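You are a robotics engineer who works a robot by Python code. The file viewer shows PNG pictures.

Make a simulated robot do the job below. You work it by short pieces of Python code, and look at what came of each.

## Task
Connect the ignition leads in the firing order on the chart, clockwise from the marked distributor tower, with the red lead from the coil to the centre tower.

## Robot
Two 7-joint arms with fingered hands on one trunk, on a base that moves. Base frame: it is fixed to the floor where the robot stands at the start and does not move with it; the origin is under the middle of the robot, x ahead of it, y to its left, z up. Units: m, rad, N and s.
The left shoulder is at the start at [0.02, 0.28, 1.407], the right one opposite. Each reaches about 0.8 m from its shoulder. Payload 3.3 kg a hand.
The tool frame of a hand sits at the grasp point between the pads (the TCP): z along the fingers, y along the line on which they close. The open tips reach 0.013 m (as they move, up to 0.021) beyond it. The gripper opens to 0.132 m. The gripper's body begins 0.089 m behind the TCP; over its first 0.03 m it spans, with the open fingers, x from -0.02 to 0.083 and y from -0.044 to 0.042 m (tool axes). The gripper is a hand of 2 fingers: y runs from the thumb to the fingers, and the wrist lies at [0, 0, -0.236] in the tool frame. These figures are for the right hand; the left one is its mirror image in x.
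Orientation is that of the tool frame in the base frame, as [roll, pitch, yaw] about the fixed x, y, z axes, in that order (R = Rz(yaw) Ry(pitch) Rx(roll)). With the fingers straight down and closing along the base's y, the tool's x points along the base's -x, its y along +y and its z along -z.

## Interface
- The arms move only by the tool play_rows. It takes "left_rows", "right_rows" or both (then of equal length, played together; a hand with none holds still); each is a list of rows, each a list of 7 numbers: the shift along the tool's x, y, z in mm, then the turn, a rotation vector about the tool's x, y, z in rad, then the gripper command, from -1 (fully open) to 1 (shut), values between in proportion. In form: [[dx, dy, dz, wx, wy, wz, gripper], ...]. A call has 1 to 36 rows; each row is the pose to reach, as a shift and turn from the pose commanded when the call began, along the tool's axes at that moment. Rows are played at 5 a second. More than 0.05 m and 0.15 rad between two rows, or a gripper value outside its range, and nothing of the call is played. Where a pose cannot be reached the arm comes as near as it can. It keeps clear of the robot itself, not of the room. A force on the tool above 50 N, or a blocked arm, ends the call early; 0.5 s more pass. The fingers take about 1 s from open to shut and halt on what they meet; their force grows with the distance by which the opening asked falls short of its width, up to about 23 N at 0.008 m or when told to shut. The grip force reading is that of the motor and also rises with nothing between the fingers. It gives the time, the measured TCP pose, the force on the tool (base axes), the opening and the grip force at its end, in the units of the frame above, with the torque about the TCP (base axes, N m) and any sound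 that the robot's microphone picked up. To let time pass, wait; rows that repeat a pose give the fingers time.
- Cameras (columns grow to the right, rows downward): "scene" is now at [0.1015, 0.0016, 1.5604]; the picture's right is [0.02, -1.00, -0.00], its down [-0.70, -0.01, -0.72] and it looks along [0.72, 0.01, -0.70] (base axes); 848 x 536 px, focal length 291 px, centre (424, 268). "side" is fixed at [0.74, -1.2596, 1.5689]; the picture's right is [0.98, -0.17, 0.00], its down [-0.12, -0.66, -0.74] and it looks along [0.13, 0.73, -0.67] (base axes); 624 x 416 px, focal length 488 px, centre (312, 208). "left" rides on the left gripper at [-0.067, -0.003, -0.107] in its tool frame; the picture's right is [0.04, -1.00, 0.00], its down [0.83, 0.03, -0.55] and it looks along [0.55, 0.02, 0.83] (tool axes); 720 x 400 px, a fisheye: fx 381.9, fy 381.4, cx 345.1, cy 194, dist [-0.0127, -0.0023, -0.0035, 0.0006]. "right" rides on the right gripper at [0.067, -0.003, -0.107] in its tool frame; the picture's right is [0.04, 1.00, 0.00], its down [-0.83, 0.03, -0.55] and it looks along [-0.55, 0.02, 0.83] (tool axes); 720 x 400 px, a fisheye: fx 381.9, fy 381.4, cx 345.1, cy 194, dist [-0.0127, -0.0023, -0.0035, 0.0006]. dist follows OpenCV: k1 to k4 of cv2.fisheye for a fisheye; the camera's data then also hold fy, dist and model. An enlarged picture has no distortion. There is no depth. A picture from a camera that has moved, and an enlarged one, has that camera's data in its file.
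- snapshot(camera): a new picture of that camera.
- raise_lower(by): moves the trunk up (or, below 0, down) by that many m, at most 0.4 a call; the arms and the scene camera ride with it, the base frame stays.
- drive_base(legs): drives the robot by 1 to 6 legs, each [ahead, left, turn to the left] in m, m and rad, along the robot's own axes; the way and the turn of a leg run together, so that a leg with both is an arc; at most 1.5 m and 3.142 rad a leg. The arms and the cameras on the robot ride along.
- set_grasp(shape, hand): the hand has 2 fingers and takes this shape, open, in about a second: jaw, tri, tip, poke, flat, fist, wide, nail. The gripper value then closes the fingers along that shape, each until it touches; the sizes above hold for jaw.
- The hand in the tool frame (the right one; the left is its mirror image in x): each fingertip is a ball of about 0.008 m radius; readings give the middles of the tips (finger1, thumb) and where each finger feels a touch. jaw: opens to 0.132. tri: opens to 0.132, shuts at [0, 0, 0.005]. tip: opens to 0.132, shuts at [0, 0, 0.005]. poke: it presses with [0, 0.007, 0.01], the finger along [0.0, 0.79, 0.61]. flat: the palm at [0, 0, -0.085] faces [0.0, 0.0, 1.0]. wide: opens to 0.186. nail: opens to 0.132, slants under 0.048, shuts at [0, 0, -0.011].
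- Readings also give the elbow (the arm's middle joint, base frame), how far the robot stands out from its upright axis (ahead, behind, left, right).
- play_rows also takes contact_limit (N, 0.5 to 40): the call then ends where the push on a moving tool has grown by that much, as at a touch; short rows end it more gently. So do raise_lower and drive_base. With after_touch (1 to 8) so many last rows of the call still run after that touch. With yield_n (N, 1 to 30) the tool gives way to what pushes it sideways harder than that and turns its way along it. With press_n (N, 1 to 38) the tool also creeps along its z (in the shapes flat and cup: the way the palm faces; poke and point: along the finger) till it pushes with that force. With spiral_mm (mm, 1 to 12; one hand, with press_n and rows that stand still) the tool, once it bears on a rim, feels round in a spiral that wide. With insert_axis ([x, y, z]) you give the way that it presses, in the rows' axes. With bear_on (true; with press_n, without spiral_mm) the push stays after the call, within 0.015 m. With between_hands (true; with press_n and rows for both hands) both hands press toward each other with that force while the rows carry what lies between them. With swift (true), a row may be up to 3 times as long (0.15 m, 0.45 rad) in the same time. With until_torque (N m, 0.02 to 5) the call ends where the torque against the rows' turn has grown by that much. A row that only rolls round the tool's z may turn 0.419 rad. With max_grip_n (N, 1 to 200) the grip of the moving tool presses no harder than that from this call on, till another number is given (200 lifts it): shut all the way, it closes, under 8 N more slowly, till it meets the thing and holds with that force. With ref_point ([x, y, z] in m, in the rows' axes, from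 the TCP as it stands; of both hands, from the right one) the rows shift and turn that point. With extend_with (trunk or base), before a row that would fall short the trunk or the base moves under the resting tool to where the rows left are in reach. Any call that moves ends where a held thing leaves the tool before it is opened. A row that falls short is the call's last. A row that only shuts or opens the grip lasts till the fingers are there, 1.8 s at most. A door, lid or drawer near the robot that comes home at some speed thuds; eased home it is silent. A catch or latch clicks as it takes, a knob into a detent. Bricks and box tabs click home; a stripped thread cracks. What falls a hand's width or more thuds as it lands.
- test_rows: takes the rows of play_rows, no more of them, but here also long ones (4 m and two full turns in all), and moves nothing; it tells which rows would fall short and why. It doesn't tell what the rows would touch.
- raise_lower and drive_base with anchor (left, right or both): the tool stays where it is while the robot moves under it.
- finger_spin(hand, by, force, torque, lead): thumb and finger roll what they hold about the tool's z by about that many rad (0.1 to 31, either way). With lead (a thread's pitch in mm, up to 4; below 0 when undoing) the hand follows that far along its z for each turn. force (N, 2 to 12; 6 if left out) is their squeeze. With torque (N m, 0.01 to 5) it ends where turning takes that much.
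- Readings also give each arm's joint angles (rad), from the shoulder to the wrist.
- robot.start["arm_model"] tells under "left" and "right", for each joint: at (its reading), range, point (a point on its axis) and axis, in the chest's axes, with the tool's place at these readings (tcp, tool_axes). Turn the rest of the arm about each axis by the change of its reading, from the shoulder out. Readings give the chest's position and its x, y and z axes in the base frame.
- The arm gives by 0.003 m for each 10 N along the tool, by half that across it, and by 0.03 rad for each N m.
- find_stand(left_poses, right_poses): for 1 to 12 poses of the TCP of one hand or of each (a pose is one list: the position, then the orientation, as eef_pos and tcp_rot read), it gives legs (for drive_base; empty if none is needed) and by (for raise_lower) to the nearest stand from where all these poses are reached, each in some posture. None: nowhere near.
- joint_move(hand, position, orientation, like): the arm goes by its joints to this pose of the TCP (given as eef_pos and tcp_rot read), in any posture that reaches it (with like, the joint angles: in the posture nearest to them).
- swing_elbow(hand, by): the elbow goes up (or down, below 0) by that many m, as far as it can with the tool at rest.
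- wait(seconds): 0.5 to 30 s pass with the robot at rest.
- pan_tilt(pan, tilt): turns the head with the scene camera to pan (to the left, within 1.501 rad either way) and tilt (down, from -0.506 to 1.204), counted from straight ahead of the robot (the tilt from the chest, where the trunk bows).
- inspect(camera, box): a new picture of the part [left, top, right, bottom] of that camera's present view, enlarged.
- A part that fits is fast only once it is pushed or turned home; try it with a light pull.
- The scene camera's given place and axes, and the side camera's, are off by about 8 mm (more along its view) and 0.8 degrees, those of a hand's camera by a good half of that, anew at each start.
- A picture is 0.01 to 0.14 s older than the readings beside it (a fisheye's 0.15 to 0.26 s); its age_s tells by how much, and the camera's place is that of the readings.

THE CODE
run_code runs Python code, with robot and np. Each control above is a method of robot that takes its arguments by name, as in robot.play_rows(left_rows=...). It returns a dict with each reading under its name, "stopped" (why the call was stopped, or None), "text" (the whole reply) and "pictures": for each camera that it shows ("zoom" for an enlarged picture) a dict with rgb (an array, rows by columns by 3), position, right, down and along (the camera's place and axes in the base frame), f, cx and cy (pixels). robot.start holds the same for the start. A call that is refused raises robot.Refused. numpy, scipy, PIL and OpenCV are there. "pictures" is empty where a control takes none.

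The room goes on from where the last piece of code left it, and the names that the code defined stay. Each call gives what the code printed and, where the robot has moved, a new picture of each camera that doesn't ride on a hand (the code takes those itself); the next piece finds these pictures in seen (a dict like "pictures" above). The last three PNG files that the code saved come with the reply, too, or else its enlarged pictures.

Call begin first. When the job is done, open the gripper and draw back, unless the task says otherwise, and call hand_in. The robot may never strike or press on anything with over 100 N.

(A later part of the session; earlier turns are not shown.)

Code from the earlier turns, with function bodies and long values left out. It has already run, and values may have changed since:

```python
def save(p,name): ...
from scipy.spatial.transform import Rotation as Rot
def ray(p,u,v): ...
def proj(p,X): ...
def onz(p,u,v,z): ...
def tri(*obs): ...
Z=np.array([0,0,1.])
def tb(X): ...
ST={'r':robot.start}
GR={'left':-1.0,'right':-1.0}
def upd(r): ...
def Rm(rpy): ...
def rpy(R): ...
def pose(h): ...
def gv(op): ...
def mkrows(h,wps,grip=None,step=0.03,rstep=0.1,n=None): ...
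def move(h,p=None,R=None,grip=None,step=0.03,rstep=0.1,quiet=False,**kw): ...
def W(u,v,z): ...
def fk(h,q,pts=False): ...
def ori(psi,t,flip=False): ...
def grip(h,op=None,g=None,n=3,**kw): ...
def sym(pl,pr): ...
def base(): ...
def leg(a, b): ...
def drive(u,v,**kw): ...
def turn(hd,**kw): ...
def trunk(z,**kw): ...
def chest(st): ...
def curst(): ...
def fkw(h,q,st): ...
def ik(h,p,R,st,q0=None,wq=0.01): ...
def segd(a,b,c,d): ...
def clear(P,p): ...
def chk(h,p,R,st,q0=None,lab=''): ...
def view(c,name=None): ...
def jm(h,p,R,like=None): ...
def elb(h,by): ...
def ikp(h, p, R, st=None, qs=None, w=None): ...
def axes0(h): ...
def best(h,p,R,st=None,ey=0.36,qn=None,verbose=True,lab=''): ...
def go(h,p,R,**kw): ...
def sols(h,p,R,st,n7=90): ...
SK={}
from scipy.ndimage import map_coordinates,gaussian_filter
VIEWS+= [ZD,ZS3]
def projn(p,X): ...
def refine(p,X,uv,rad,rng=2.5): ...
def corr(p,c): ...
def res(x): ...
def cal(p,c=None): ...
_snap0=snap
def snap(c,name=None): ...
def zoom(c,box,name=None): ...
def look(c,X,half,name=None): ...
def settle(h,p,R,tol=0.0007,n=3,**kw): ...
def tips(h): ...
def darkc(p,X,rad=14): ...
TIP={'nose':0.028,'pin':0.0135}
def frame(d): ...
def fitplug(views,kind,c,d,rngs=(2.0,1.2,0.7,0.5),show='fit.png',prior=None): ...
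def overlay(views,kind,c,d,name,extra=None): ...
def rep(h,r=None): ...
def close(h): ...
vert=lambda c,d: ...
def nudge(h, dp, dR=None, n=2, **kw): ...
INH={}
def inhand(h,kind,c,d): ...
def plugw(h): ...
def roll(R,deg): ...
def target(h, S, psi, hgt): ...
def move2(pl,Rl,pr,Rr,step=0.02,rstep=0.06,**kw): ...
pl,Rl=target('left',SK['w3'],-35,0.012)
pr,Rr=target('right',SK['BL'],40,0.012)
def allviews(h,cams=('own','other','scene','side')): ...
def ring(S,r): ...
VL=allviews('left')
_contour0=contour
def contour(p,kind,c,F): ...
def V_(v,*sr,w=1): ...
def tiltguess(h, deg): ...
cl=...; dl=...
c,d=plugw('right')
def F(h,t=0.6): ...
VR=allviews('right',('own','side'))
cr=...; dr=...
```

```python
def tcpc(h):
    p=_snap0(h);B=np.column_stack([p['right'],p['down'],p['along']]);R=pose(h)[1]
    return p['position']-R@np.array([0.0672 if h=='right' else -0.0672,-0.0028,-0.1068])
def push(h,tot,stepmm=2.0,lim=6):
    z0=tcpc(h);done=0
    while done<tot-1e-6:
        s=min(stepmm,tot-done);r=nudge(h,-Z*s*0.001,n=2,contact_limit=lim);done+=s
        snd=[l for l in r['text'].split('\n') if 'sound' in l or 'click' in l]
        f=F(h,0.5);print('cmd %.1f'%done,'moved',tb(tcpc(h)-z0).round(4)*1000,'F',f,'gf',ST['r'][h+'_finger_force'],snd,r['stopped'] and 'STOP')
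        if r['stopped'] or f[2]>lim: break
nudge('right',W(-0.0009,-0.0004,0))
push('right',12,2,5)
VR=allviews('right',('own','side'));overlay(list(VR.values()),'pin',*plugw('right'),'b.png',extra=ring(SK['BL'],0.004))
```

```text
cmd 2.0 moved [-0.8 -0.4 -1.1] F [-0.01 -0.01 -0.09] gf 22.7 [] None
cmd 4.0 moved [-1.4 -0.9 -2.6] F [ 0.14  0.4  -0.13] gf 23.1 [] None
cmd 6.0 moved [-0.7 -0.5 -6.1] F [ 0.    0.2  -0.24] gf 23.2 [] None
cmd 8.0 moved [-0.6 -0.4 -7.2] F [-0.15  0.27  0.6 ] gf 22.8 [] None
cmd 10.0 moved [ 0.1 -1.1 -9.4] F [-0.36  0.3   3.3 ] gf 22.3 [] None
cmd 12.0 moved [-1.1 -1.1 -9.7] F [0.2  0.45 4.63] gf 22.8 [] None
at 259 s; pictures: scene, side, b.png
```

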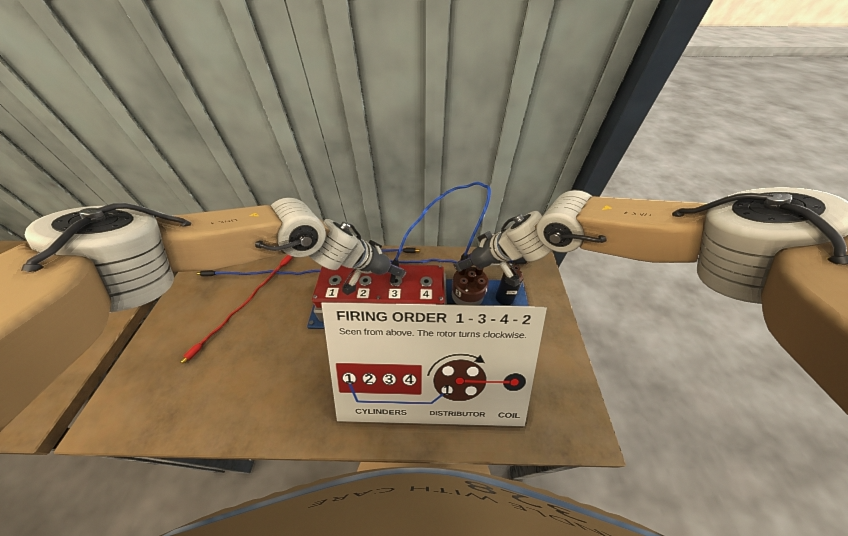

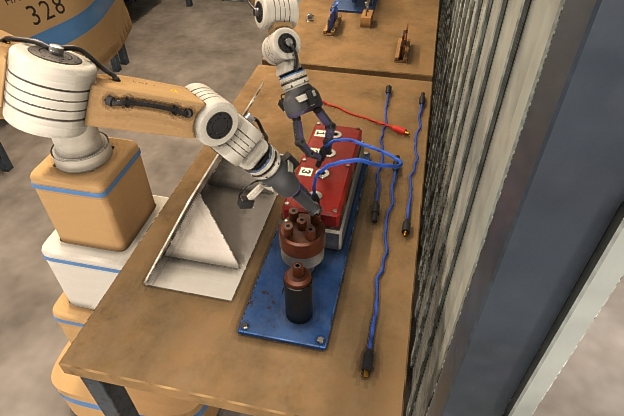

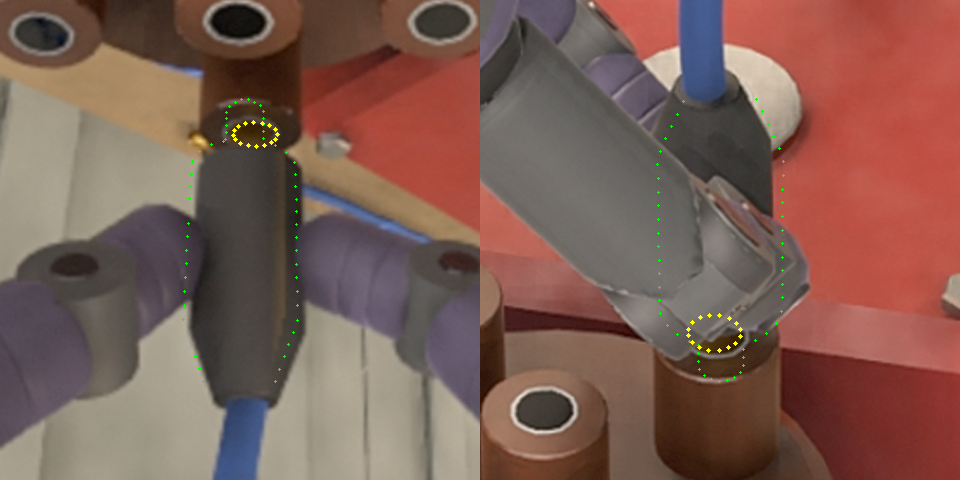

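```python
push('right',14,2,14)
VR=allviews('right',('own','side'));overlay(list(VR.values()),'pin',SK['BL'],-Z,'b.png',extra=ring(SK['BL'],0.004))
```

```text
cmd 2.0 moved [-0.7  1.3 -3.3] F [0.03 0.41 4.09] gf 23.4 [] None
cmd 4.0 moved [ 0.8  0.5 -4. ] F [-1.13  0.61  6.93] gf 22.4 [] None
cmd 6.0 moved [ 0.8  0.1 -4.3] F [-0.79  0.51  8.69] gf 22.8 [] None
cmd 8.0 moved [ 1.  -0.  -4.8] F [-0.73  0.76 10.44] gf 22.7 [] None
cmd 10.0 moved [ 0.4  0.6 -6.2] F [-1.35  0.24 13.17] gf 22.8 [] None
cmd 12.0 moved [  0.7  -0.1 -11. ] F [-0.91  0.84 10.19] gf 23.2 [] None
cmd 14.0 moved [  1.    0.2 -11.5] F [-1.27 -0.18 13.71] gf 22.6 [] None
at 269 s; pictures: scene, side, b.png
```

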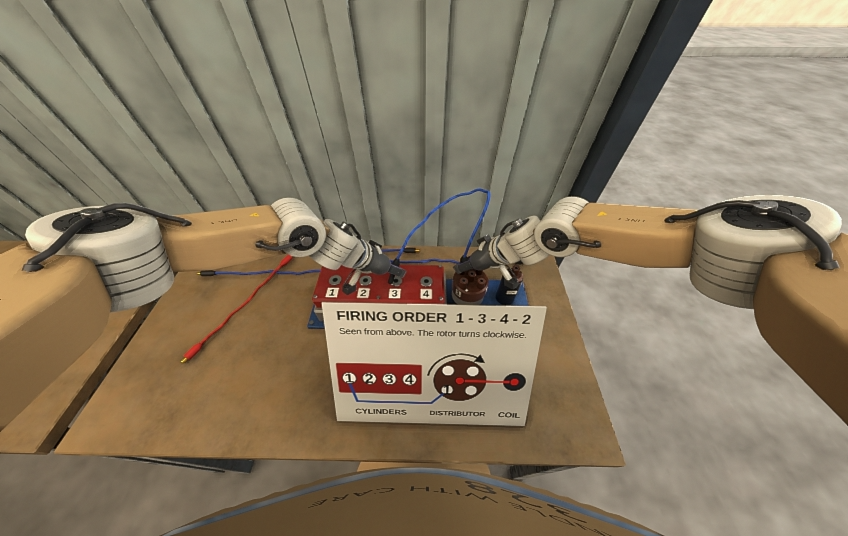

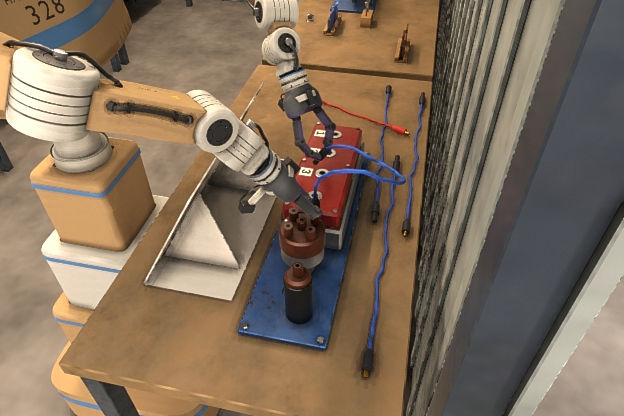

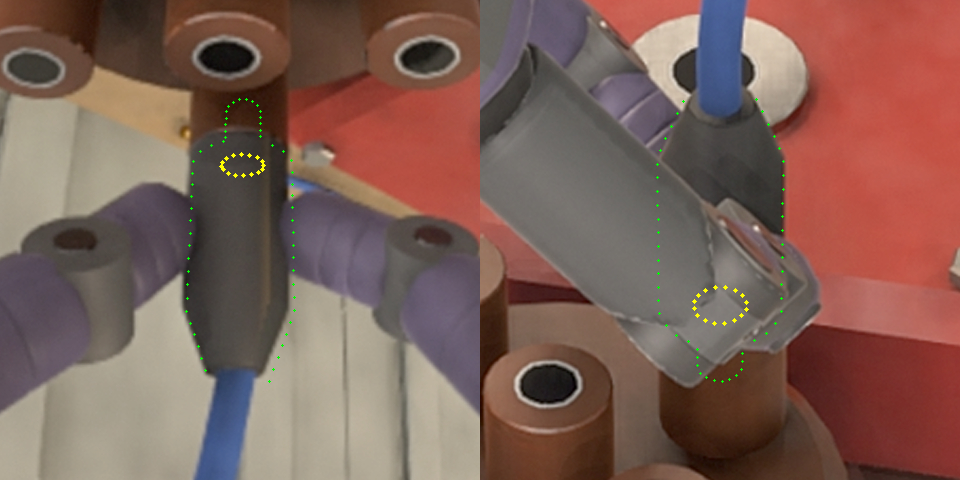

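```python
LOG=[]
def upd(r):
    if 'left_eef_pos' in r:
        ST['r']=r
        for l in r['text'].split('\n'):
            k=l.split(':')[0]
            if k not in robot.start and 'joints allow' not in l and l.strip() and not k.endswith('_touch') and not k.endswith('mean force'): LOG.append((r['time'],l))
    return r
def news():
    for l in LOG: print('   NEWS',l)
    LOG.clear()
def pulltest(h,lim=3.0,maxmm=14):
    z0=tcpc(h)
    for i in range(int(maxmm/1.5)):
        nudge(h,Z*0.0015,n=2);f=F(h,0.5);print('  pull',tb(tcpc(h)-z0).round(4)*1000,'F',f)
        if f[2]<-lim: break
    news();return f
push('right',2,2,18);news()
pulltest('right')
VR=allviews('right',('own','side'));overlay(list(VR.values()),'pin',SK['BL'],-Z,'b.png',extra=ring(SK['BL'],0.004))
```

```text
cmd 2.0 moved [-0.4  0.2  0.6] F [-2.06  0.13 15.4 ] gf 22.8 [] None
  pull [-0.3  0.1  0.2] F [ 0.11  1.01 13.68]
  pull [0.6 0.8 1.2] F [-1.2   0.75 10.14]
  pull [0.6 0.8 1.5] F [-0.43  1.08  7.92]
  pull [0.3 0.4 0.7] F [0.56 2.08 5.65]
  pull [0.7 1.  1.5] F [1.1  2.18 1.59]
  pull [0.6 0.6 1.5] F [ 2.22  2.88 -0.63]
  pull [-0.8 -0.8  3. ] F [ 2.8   1.87 -2.7 ]
  pull [-0.6 -0.8  3.3] F [ 0.93  1.39 -4.76]
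at 281 s; pictures: scene, side, b.png
```

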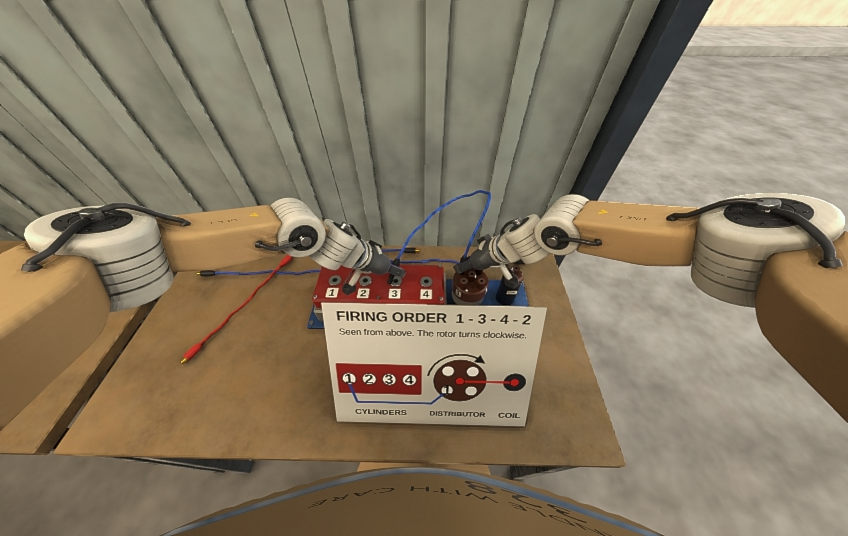

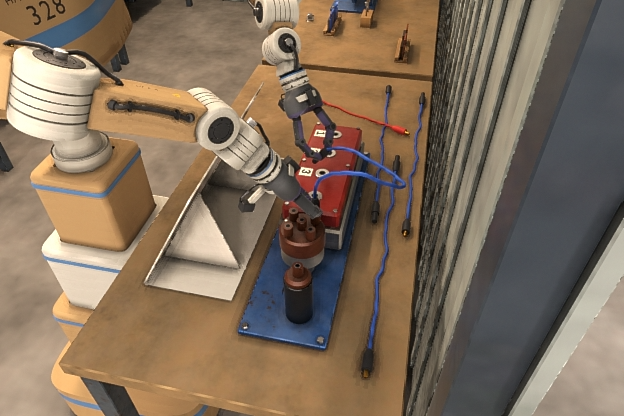

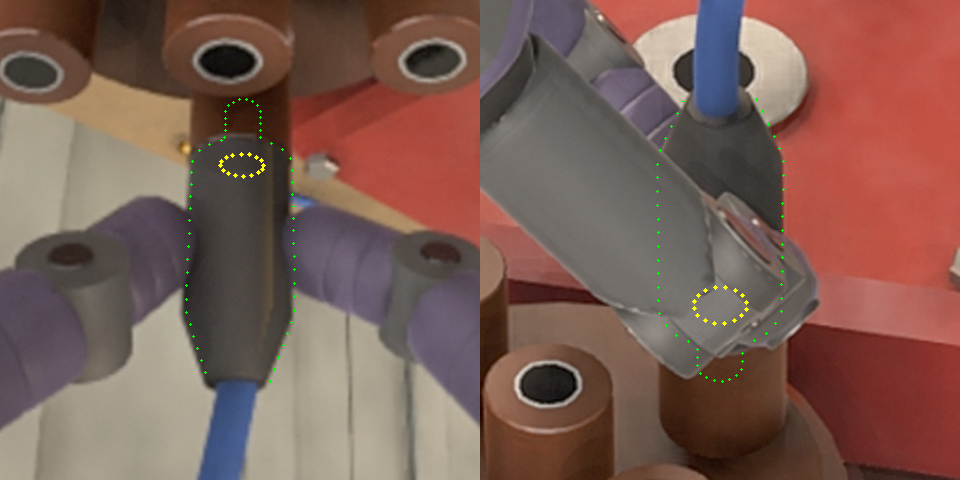

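```python
def release(h,op=0.032,back=0.05,up=0.02):
    g1=gv(op);rows=[[0,0,0,0,0,0,float(g)] for g in np.linspace(gv(0.012),g1,4)]+[[0,0,0,0,0,0,g1]]*3
    GR[h]=g1;upd(robot.play_rows(**{h+'_rows':rows}));R=pose(h)[1];z=R[:,2];hz=np.array([z[0],z[1],0]);hz/=np.linalg.norm(hz)
    nudge(h,-hz*0.02+Z*0.008,n=3,contact_limit=6);nudge(h,-z*back+Z*up,n=4,contact_limit=6);rep(h);news()
nudge('right',-Z*0.004);print(F('right'))
release('right',back=0.03,up=0.0)
upd(robot.wait(seconds=1))
inhand('left','nose',cl,dl)
VL=allviews('left');overlay(list(VL.values()),'nose',cl,dl,'a.png',extra=ring(SK['w3'],0.0066))
look('side',SK['BL']+Z*0.02,25,'b.png');
```

```text
[0.69 0.19 1.85]
right t 287.3 tb [ 0.9913 -0.2221  0.9812] z_t [ 0.44  0.37 -0.82] F [-0.3  0.4 -0.2] op 0.0313 gf 0.0 elb [ 0.748 -0.486  1.316] q [ 1.43  0.46 -1.91  1.44 -0.55 -0.23  0.21] STOP: None
in hand left nose [-12.2094  -1.5739  14.9767] [-0.7507 -0.0199  0.6603]
at 288 s; pictures: scene, side, a.png, b.png
```

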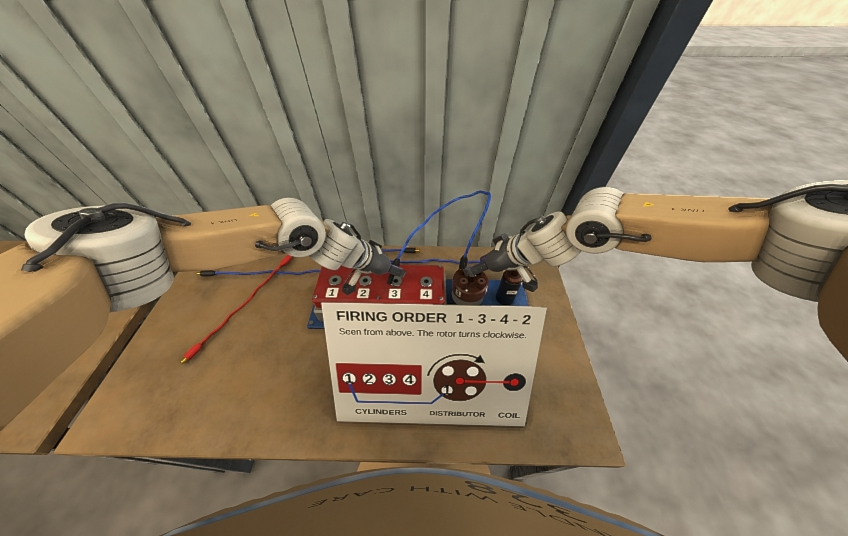

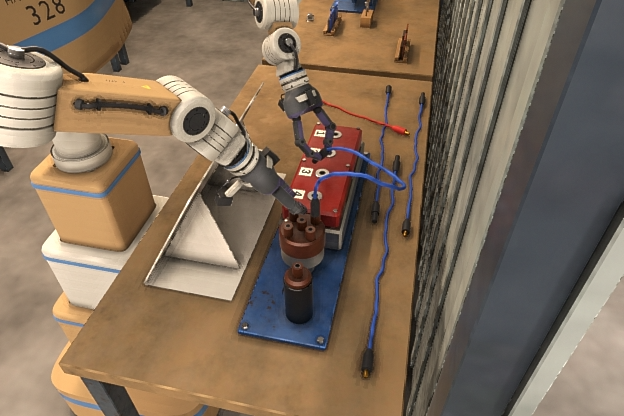

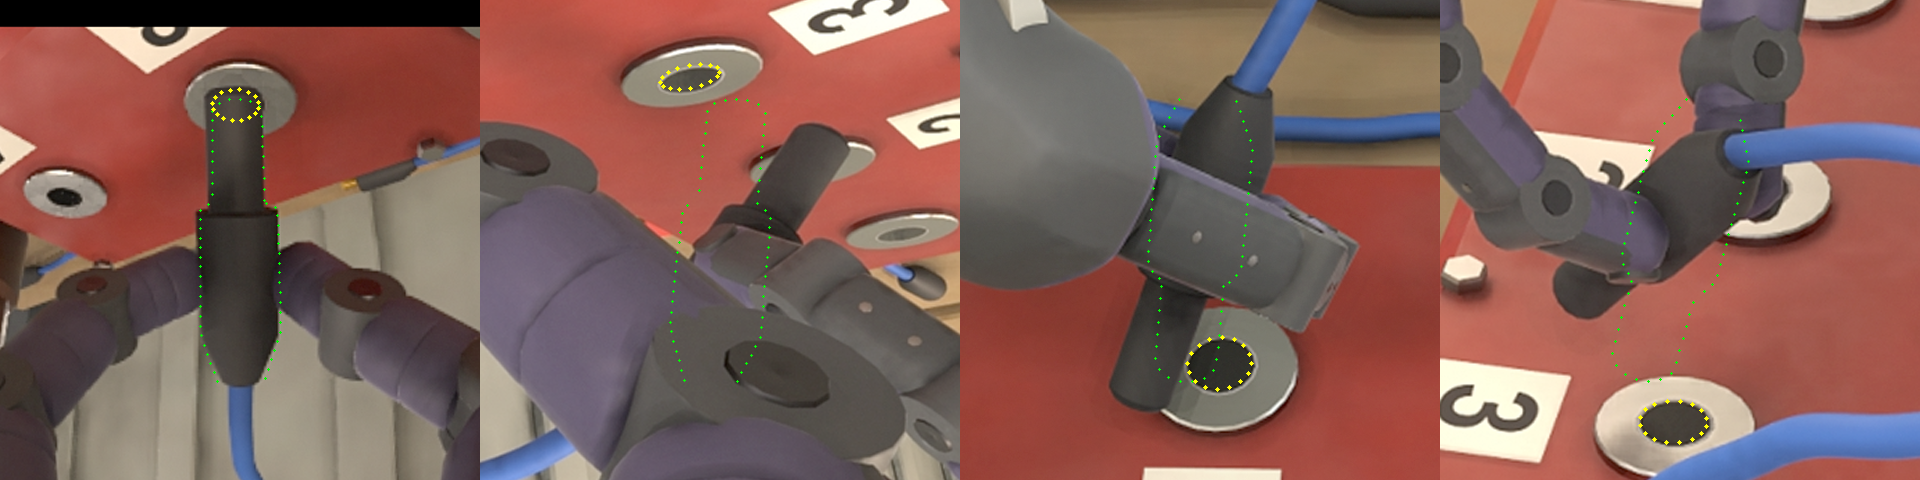

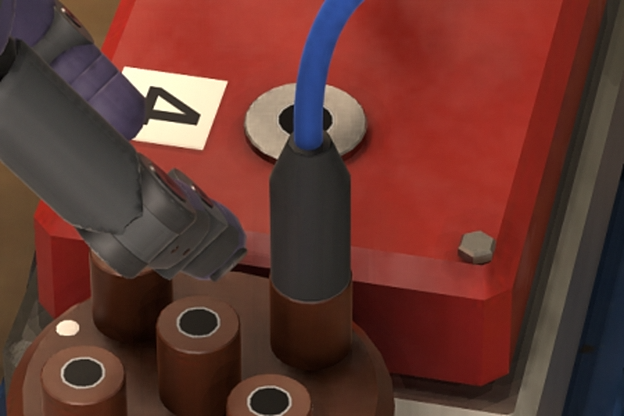

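```python
c,d=tiltguess('left',-24)
cl,dl=fitplug([VL['own'],V_(VL['other'],(0.0,0.03)),V_(VL['side'],(0.016,0.03),(-0.042,-0.025))],'nose',c,d,rngs=(4,3,2,1.2,.7,.5),show='a.png');inhand('left','nose',cl,dl)
print(ST['r'].get('left_touch'),ST['r']['left_fingertips'],ST['r']['left_finger_force'],ST['r']['left_opening'])
upd(robot.wait(seconds=8))
VL=allviews('left')
cl,dl=fitplug([VL['own'],V_(VL['other'],(0.0,0.03)),V_(VL['side'],(0.016,0.03),(-0.042,-0.025))],'nose',cl,dl,rngs=(4,3,2,1.2,.7,.5),show='b.png');inhand('left','nose',cl,dl)
print(ST['r'].get('left_touch'),ST['r']['left_fingertips'],ST['r']['left_finger_force'],ST['r']['left_opening'])
```

```text
fit nose face [ 0.9938 -0.0167  0.9365] dir [-0.529  0.344 -0.775] med res mm 0.07
in hand left nose [-15.4038  -0.9407   7.8328] [-0.9598 -0.0072  0.2805]
[[-0.0005, 0.0087, 0.0033], [-0.0003, -0.0085, 0.003]] [[0.0004, 0.014, 0.0041], [-0.0006, -0.0135, 0.0027]] 23.0 0.0185
fit nose face [ 0.9937 -0.0168  0.9366] dir [-0.533  0.35  -0.77 ] med res mm 0.05
in hand left nose [-15.344   -0.8448   7.7924] [-0.9621 -0.0096  0.2725]
[[0.0003, 0.0092, 0.0035], [0.0, -0.0082, 0.0031]] [[0.0004, 0.014, 0.0041], [-0.0006, -0.0135, 0.0027]] 23.2 0.0187
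at 296 s; pictures: scene, side, a.png, b.png
```

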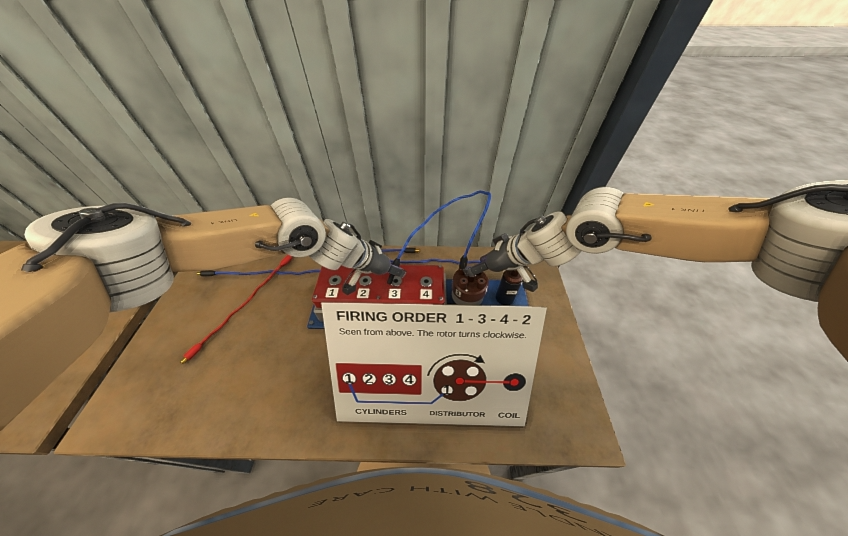

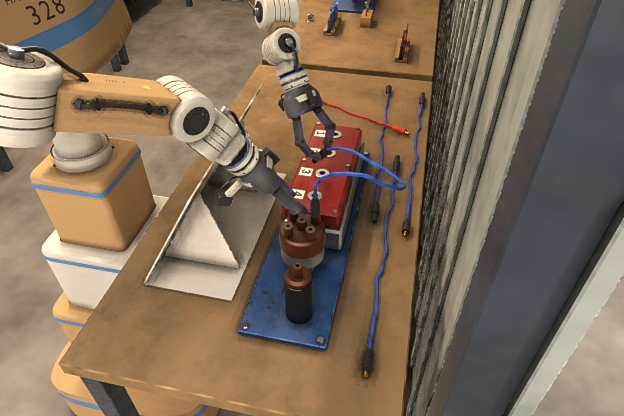

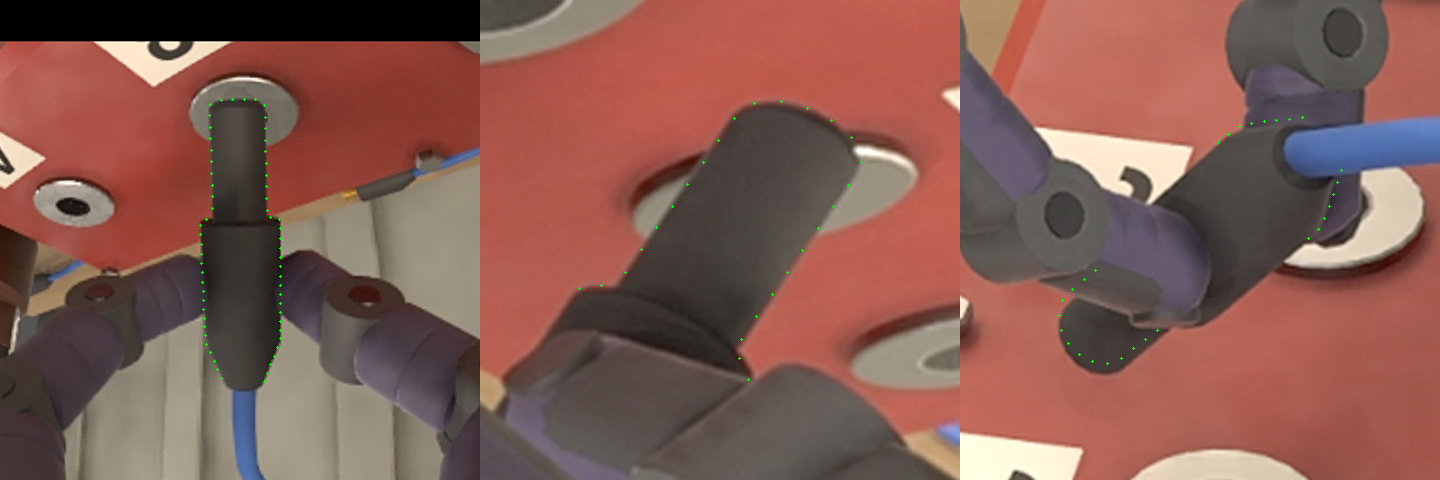

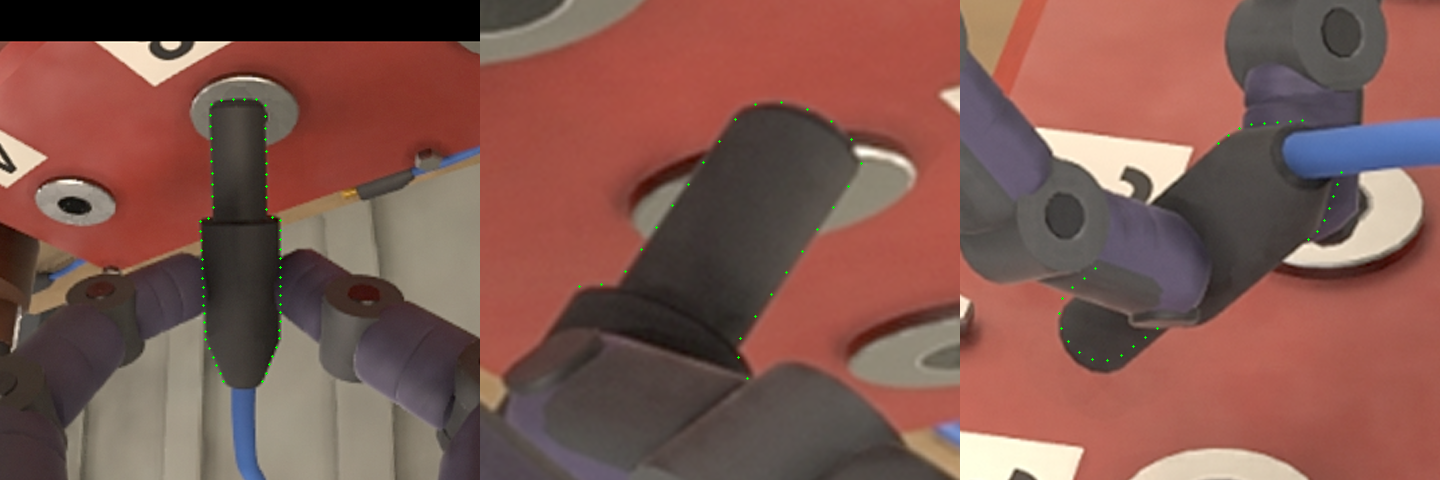

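```python
move('right',W(0.96,-0.26,1.03),ori(55,35),step=0.015)
p=pose('left')[0]
best('left',p+Z*0.02,ori(-88,35,True),qn=ST['r']['left_joint angles']);best('left',W(1.0,-0.02,0.915),ori(-88,35,True),qn=ST['r']['left_joint angles'])
move('left',p+Z*0.025,ori(-88,35,True),step=0.015,rstep=0.05)
upd(robot.wait(seconds=2))
VL=allviews('left');overlay(list(VL.values()),'nose',*plugw('left'),'a.png',extra=ring(SK['w3'],0.0066))
```

```text
right t 297.8 tb [ 0.9599 -0.2588  1.0317] z_t [ 0.33  0.47 -0.82] F [-0.2  0.1  0.7] op 0.0313 gf 0.1 elb [ 0.726 -0.539  1.356] q [ 1.62  0.66 -1.98  1.62 -0.57  0.    0.03] STOP: None
   best left mg 0.26 q [ 1.37 -0.03 -2.31  0.35 -0.39  0.98 -0.45] elb [0.76 0.15 1.28] wr [1.   0.11 1.17] chart [0.27, 0.21, 0.207, 0.159] fkerr 0.0017
   no solution
left t 302.7 tb [ 0.999  -0.0233  0.9764] z_t [ 0.02 -0.57 -0.82] F [-0.6 -0.8 -0.8] op 0.0187 gf 22.4 elb [0.75  0.144 1.277] q [ 1.36 -0.05 -2.32  0.3  -0.39  1.02 -0.44] STOP: None
at 305 s; pictures: scene, side, a.png
```

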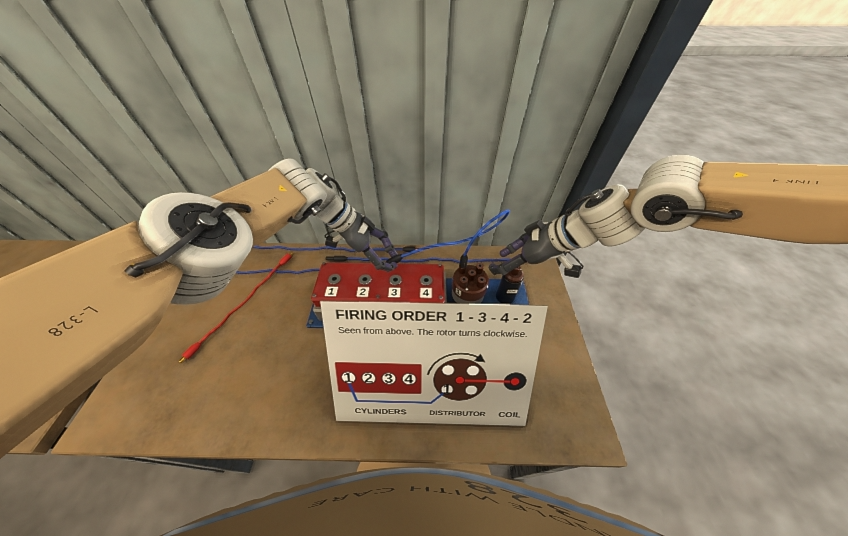

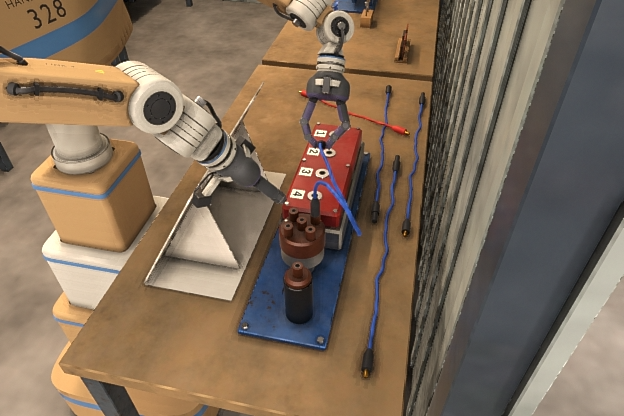

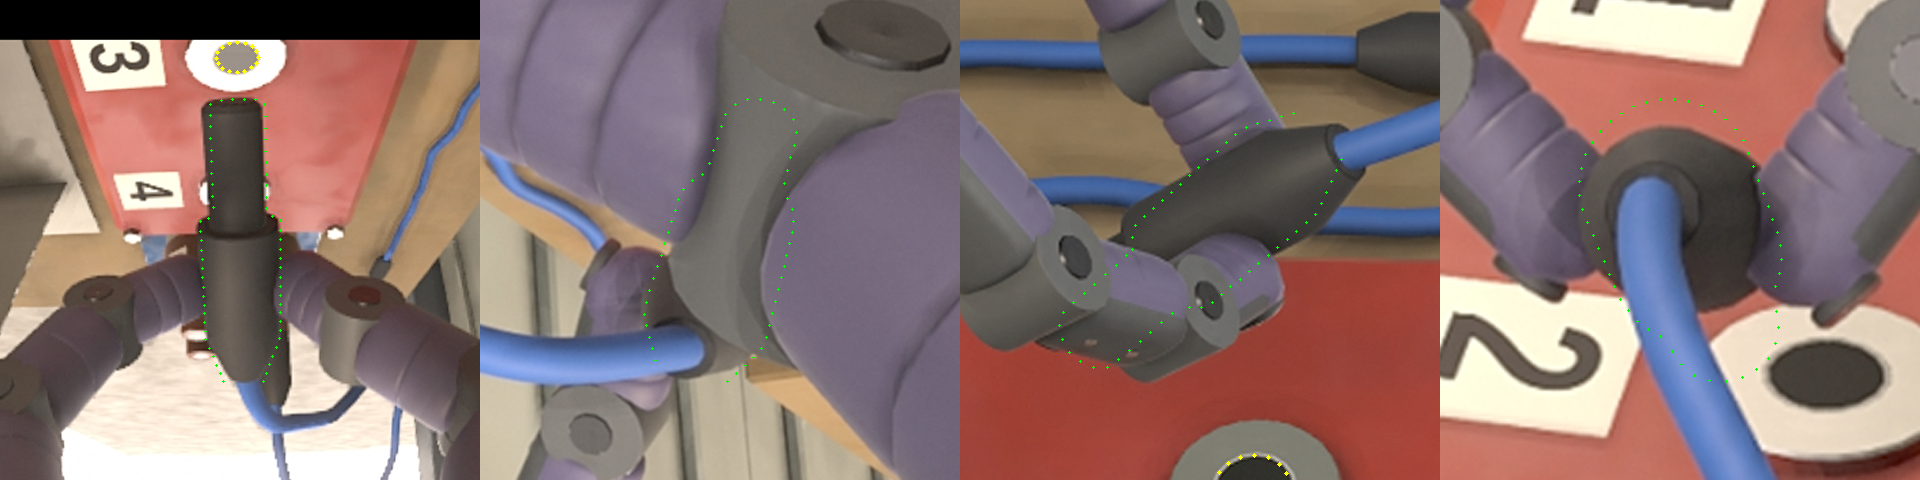

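```python
move('right',W(0.93,-0.33,1.12),ori(40,40),step=0.02)
move('left',W(0.985,0.03,0.99),ori(-80,35,True),step=0.015,rstep=0.05)
r=upd(robot.raise_lower(by=-0.06,anchor='both'));rep('left');rep('right')
move('left',W(1.0,0.14,0.99),ori(-85,35,True),step=0.012,rstep=0.05)
upd(robot.wait(seconds=2))
look('scene',W(1.02,-0.05,1.05),95,'a.png');snap('left','b.png');
```

```text
right t 310.0 tb [ 0.9291 -0.3303  1.1181] z_t [ 0.49  0.42 -0.77] F [-0.7  0.1  0.5] op 0.0313 gf 0.1 elb [ 0.657 -0.614  1.392] q [ 1.8   1.01 -1.9   2.03 -0.73 -0.17  0.28] STOP: None
left t 311.4 tb [0.9859 0.0316 0.989 ] z_t [ 0.1  -0.57 -0.82] F [-0.  -0.2  0. ] op 0.0187 gf 23.1 elb [0.753 0.247 1.311] q [ 1.44  0.33 -1.89  0.88 -0.72  0.55 -0.65] STOP: None
left t 313.1 tb [0.9853 0.0319 0.9895] z_t [ 0.1  -0.57 -0.82] F [ 0.4  0.6 -0.4] op 0.0187 gf 23.1 elb [0.751 0.263 1.285] q [ 1.55  0.39 -1.8   1.   -0.87  0.51 -0.64] STOP: None
right t 313.1 tb [ 0.9292 -0.3298  1.1182] z_t [ 0.49  0.42 -0.77] F [ 0.2 -0.1  0.3] op 0.0313 gf 0.0 elb [ 0.652 -0.614  1.358] q [ 1.97  1.   -1.86  2.05 -0.86 -0.05  0.38] STOP: None
left t 315.5 tb [1.001  0.1397 0.9921] z_t [ 0.05 -0.57 -0.82] F [-0.3 -0.2 -0.5] op 0.0187 gf 23.0 elb [0.754 0.255 1.287] q [ 1.59  0.34 -2.18  0.57 -0.79  1.04 -0.87] STOP: None
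at 318 s; pictures: scene, side, a.png, b.png
```

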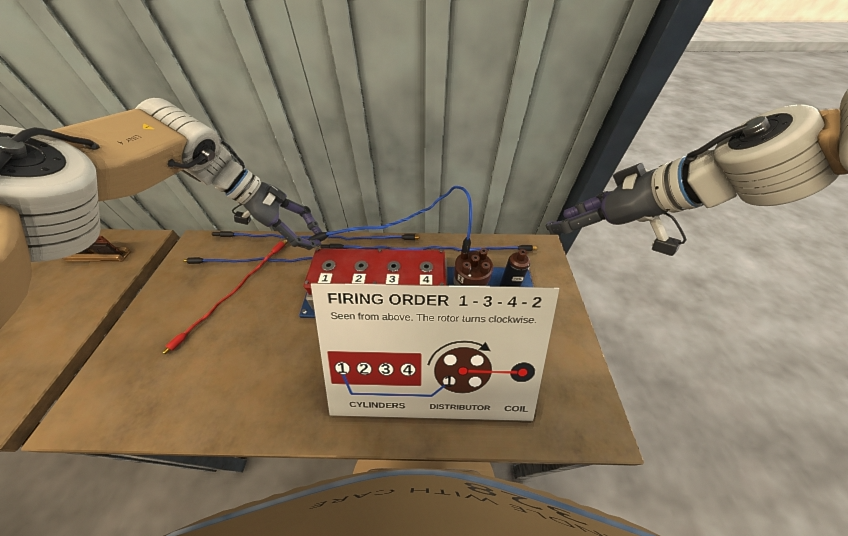

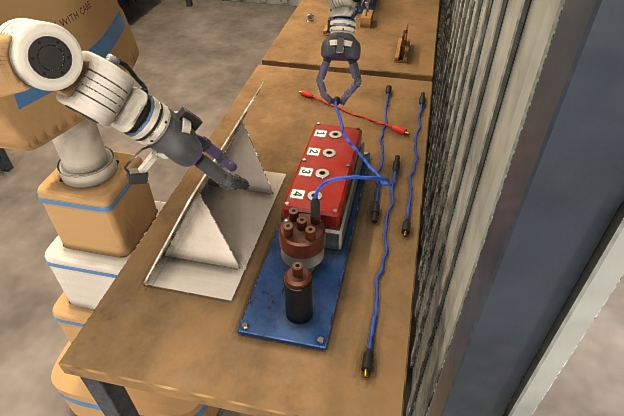

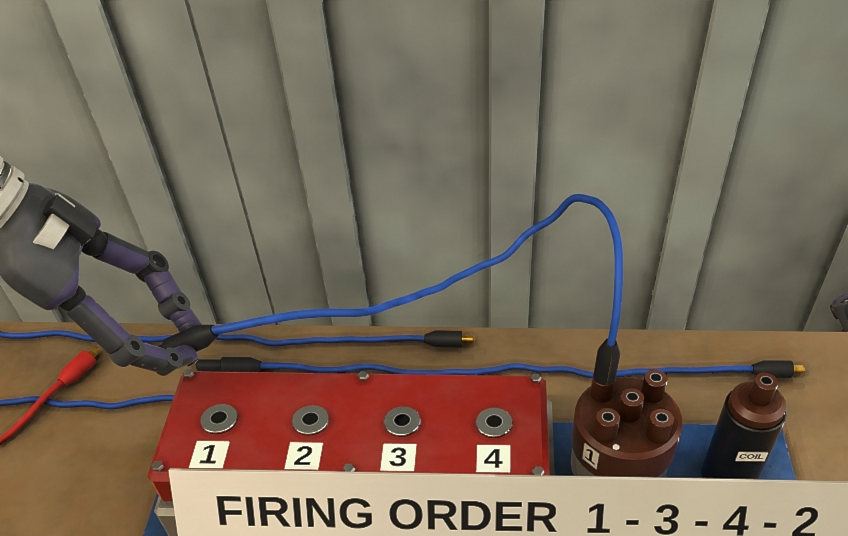

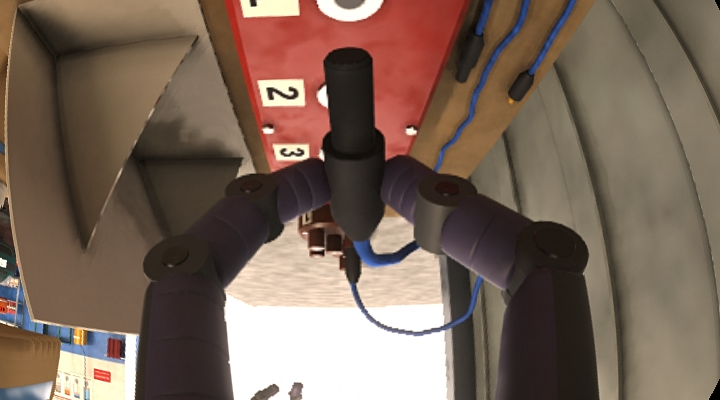

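```python
move('left',W(1.01,-0.03,0.965),ori(-40,35,True),step=0.012,rstep=0.05)
move('right',W(0.965,-0.255,1.0),ori(35,35),step=0.02)
upd(robot.wait(seconds=2))
def scanfit(h,views,lo=-70,hi=30,show='fit.png'):
    # try several tilts about the pinch line, keep the one whose outline fits best
    k,c0,d0=INH[h];p=tcpc(h);R=pose(h)[1];sx=1 if h=='right' else -1
    s=np.linalg.norm(c0-np.array([0,c0[1],0.0035]));pc=p+R@np.array([0,-0.0005,0.0035])
    ims=[gaussian_filter(np.sqrt(np.asarray(v['rgb'],float)),(1.5,1.5,0)) for v in views];sc=[]
    for b in np.arange(0,125,2.5):
        d=R@np.array([sx*np.sin(np.radians(b)),0,np.cos(np.radians(b))]);c=pc+d*s;Fm=frame(d);t=0
        for v,im in zip(views,ims):
            M,N=contour(v,k,c,Fm);uv=projn(v,c+M@Fm.T);px_=np.linalg.norm(projn(v,c+0.001*v['right'])-projn(v,c))
            sm=lambda Q:np.stack([map_coordinates(im[:,:,j],[Q[:,1],Q[:,0]],order=1,mode='nearest') for j in range(3)],-1)
            t+=np.minimum(np.linalg.norm(sm(uv+N*px_*1.2)-sm(uv-N*px_*1.2),axis=1),5).mean()
        sc.append((t,b,c,d))
    t,b,c,d=max(sc,key=lambda x:x[0]);print('scan b',b)
    c,d=fitplug(views,k,c,d,rngs=(2.5,2,1.2,.7,.5),show=show,prior=lambda c,d:(c-d*s-pc)*1000*0.4);inhand(h,k,c,d);return c,d
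VL=allviews('left')
cl,dl=scanfit('left',[VL['own'],V_(VL['side'],(0.016,0.03),(-0.042,-0.022)),V_(VL['scene'],(0.006,0.03),(-0.042,-0.029))],show=None)
overlay(list(VL.values()),'nose',cl,dl,'a.png',extra=ring(SK['w3'],0.0066));print('tilt',np.degrees(np.arccos(-dl[2])),'tip-socket',tb(cl+dl*0.028-SK['w3'])*1000)
```

```text
left t 321.8 tb [ 1.0102 -0.0301  0.9636] z_t [ 0.44 -0.37 -0.81] F [ 0.5  0.2 -0.1] op 0.0187 gf 23.0 elb [0.752 0.243 1.236] q [ 1.35  0.32 -1.54  1.28 -0.84 -0.29  0.08] STOP: None
right t 323.9 tb [ 0.9646 -0.2563  1.0015] z_t [ 0.47  0.33 -0.82] F [-0.3 -0.   0.5] op 0.0313 gf 0.0 elb [ 0.737 -0.528  1.315] q [ 1.71  0.61 -1.94  1.79 -0.74 -0.28  0.5 ] STOP: None
scan b 100.0
fit nose face [ 0.9992 -0.0227  0.9548] dir [-0.737  0.59  -0.33 ] med res mm 0.10
in hand left nose [-15.6401   1.3936  -0.4588] [-0.9599  0.0191 -0.2797]
tilt 70.72700509923573 tip-socket [-22.4006  15.8444  49.9407]
at 326 s; pictures: scene, side, a.png
```

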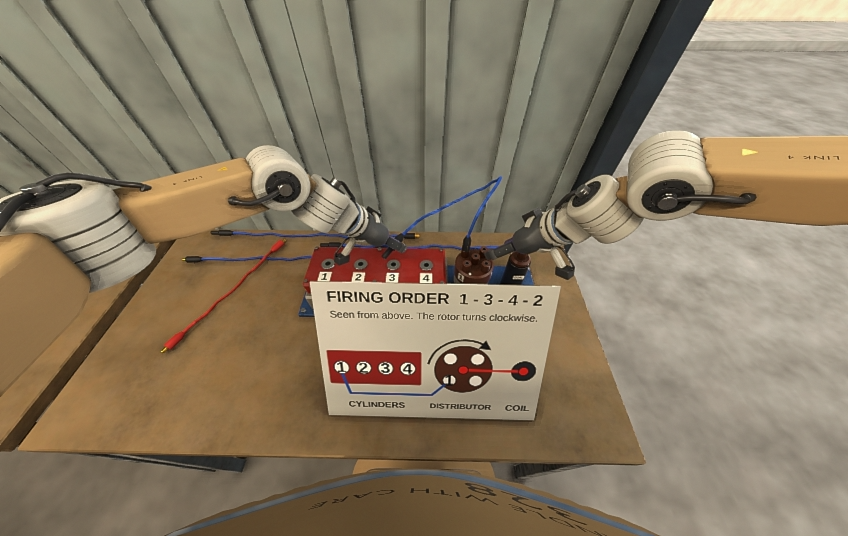

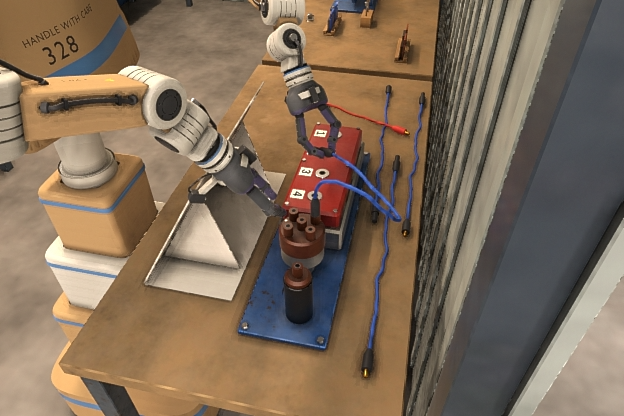

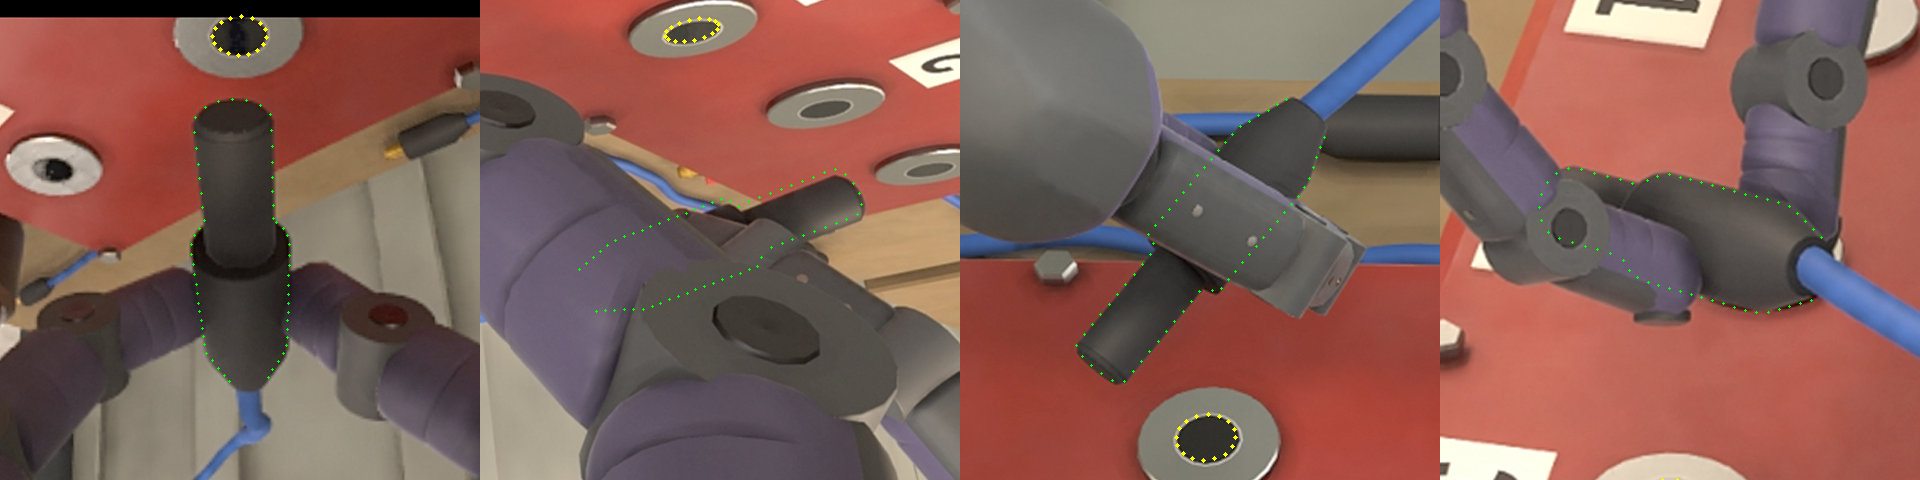

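```python
def edgeof(c,d,k='nose'):
    e=-Z-d*(-Z@d);e/=np.linalg.norm(e);return c+d*TIP[k]+e*(0.0058 if k=='nose' else 0.002)
def meas(h,S,name='a.png',lo=None):
    VV=allviews(h,('own','scene','side'))
    c,d=scanfit(h,[VV['own'],V_(VV['side'],(0.016,0.03),(-0.042,-0.022)),V_(VV['scene'],(0.006,0.03),(-0.042,-0.029))],show=None)
    k=INH[h][0];overlay(list(VV.values()),k,c,d,name,extra=ring(S,0.0066 if k=='nose' else 0.004))
    print('tilt %.1f'%np.degrees(np.arccos(-d[2])),'tip-socket',tb(c+d*TIP[k]-S)*1000,'edge-socket',tb(edgeof(c,d,k)-S)*1000);return c,d
dp=SK['w3']+Z*0.006-edgeof(cl,dl);print(tb(dp))
nudge('left',dp*[1,1,0],n=4);nudge('left',dp*[0,0,1],n=6,contact_limit=4);print(F('left',1.0))
cl,dl=meas('left',SK['w3'])
```

```text
[ 0.0209 -0.0146 -0.0385]
[ 0.16  0.18 -0.43]
scan b 102.5
fit nose face [ 1.0202 -0.0369  0.9174] dir [-0.734  0.591 -0.335] med res mm 0.06
in hand left nose [-16.6697   1.4663  -1.5124] [-0.9608  0.0185 -0.2766]
tilt 70.4 tip-socket [-1.374   1.7112 12.4309] edge-socket [0.1399 0.4929 6.9661]
at 330 s; pictures: scene, side, a.png
```

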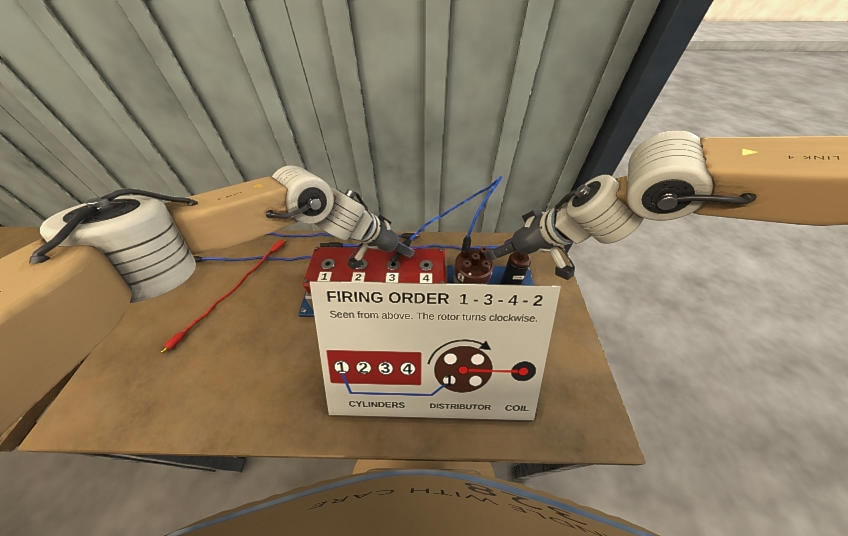

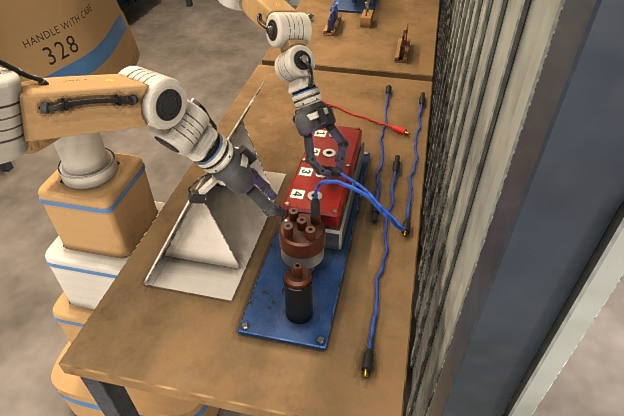

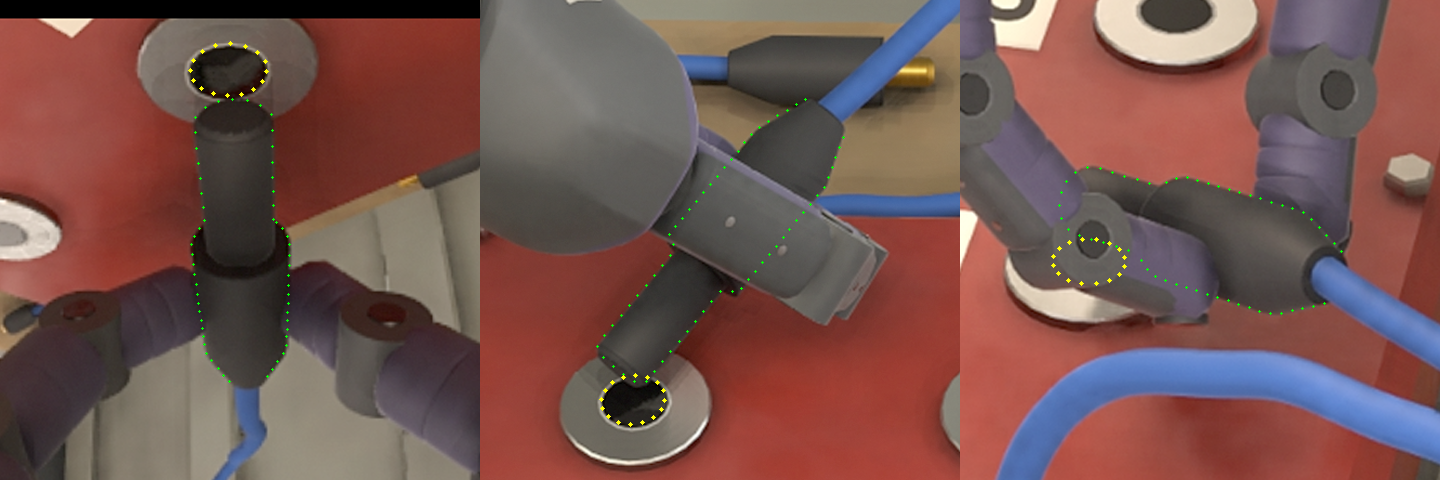

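```python
hb=np.array([dl[0],dl[1],0]);hb/=np.linalg.norm(hb)
nudge('left',-Z*0.0095+W(0,-0.0004,0),n=5,contact_limit=4);print(F('left'))
for i in range(6):
    nudge('left',(hb-0.2*Z)*0.002,n=2);f=F('left');print(i,f)
    if np.linalg.norm(f)>2.5: break
cl,dl=meas('left',SK['w3']);news()
```

```text
[-0.07 -0.02 -0.18]
0 [ 0.21 -0.09 -0.48]
1 [ 0.2   0.28 -0.56]
2 [ 1.75 -1.68  0.88]
scan b 112.5
fit nose face [ 1.017  -0.0338  0.9064] dir [-0.74   0.601 -0.302] med res mm 0.06
in hand left nose [-15.3389   0.576   -1.147 ] [-0.9506  0.0163 -0.3101]
tilt 72.4 tip-socket [-4.7151  5.0477  2.3388] edge-socket [-3.3557  3.945  -3.1908]
at 336 s; pictures: scene, side, a.png
```

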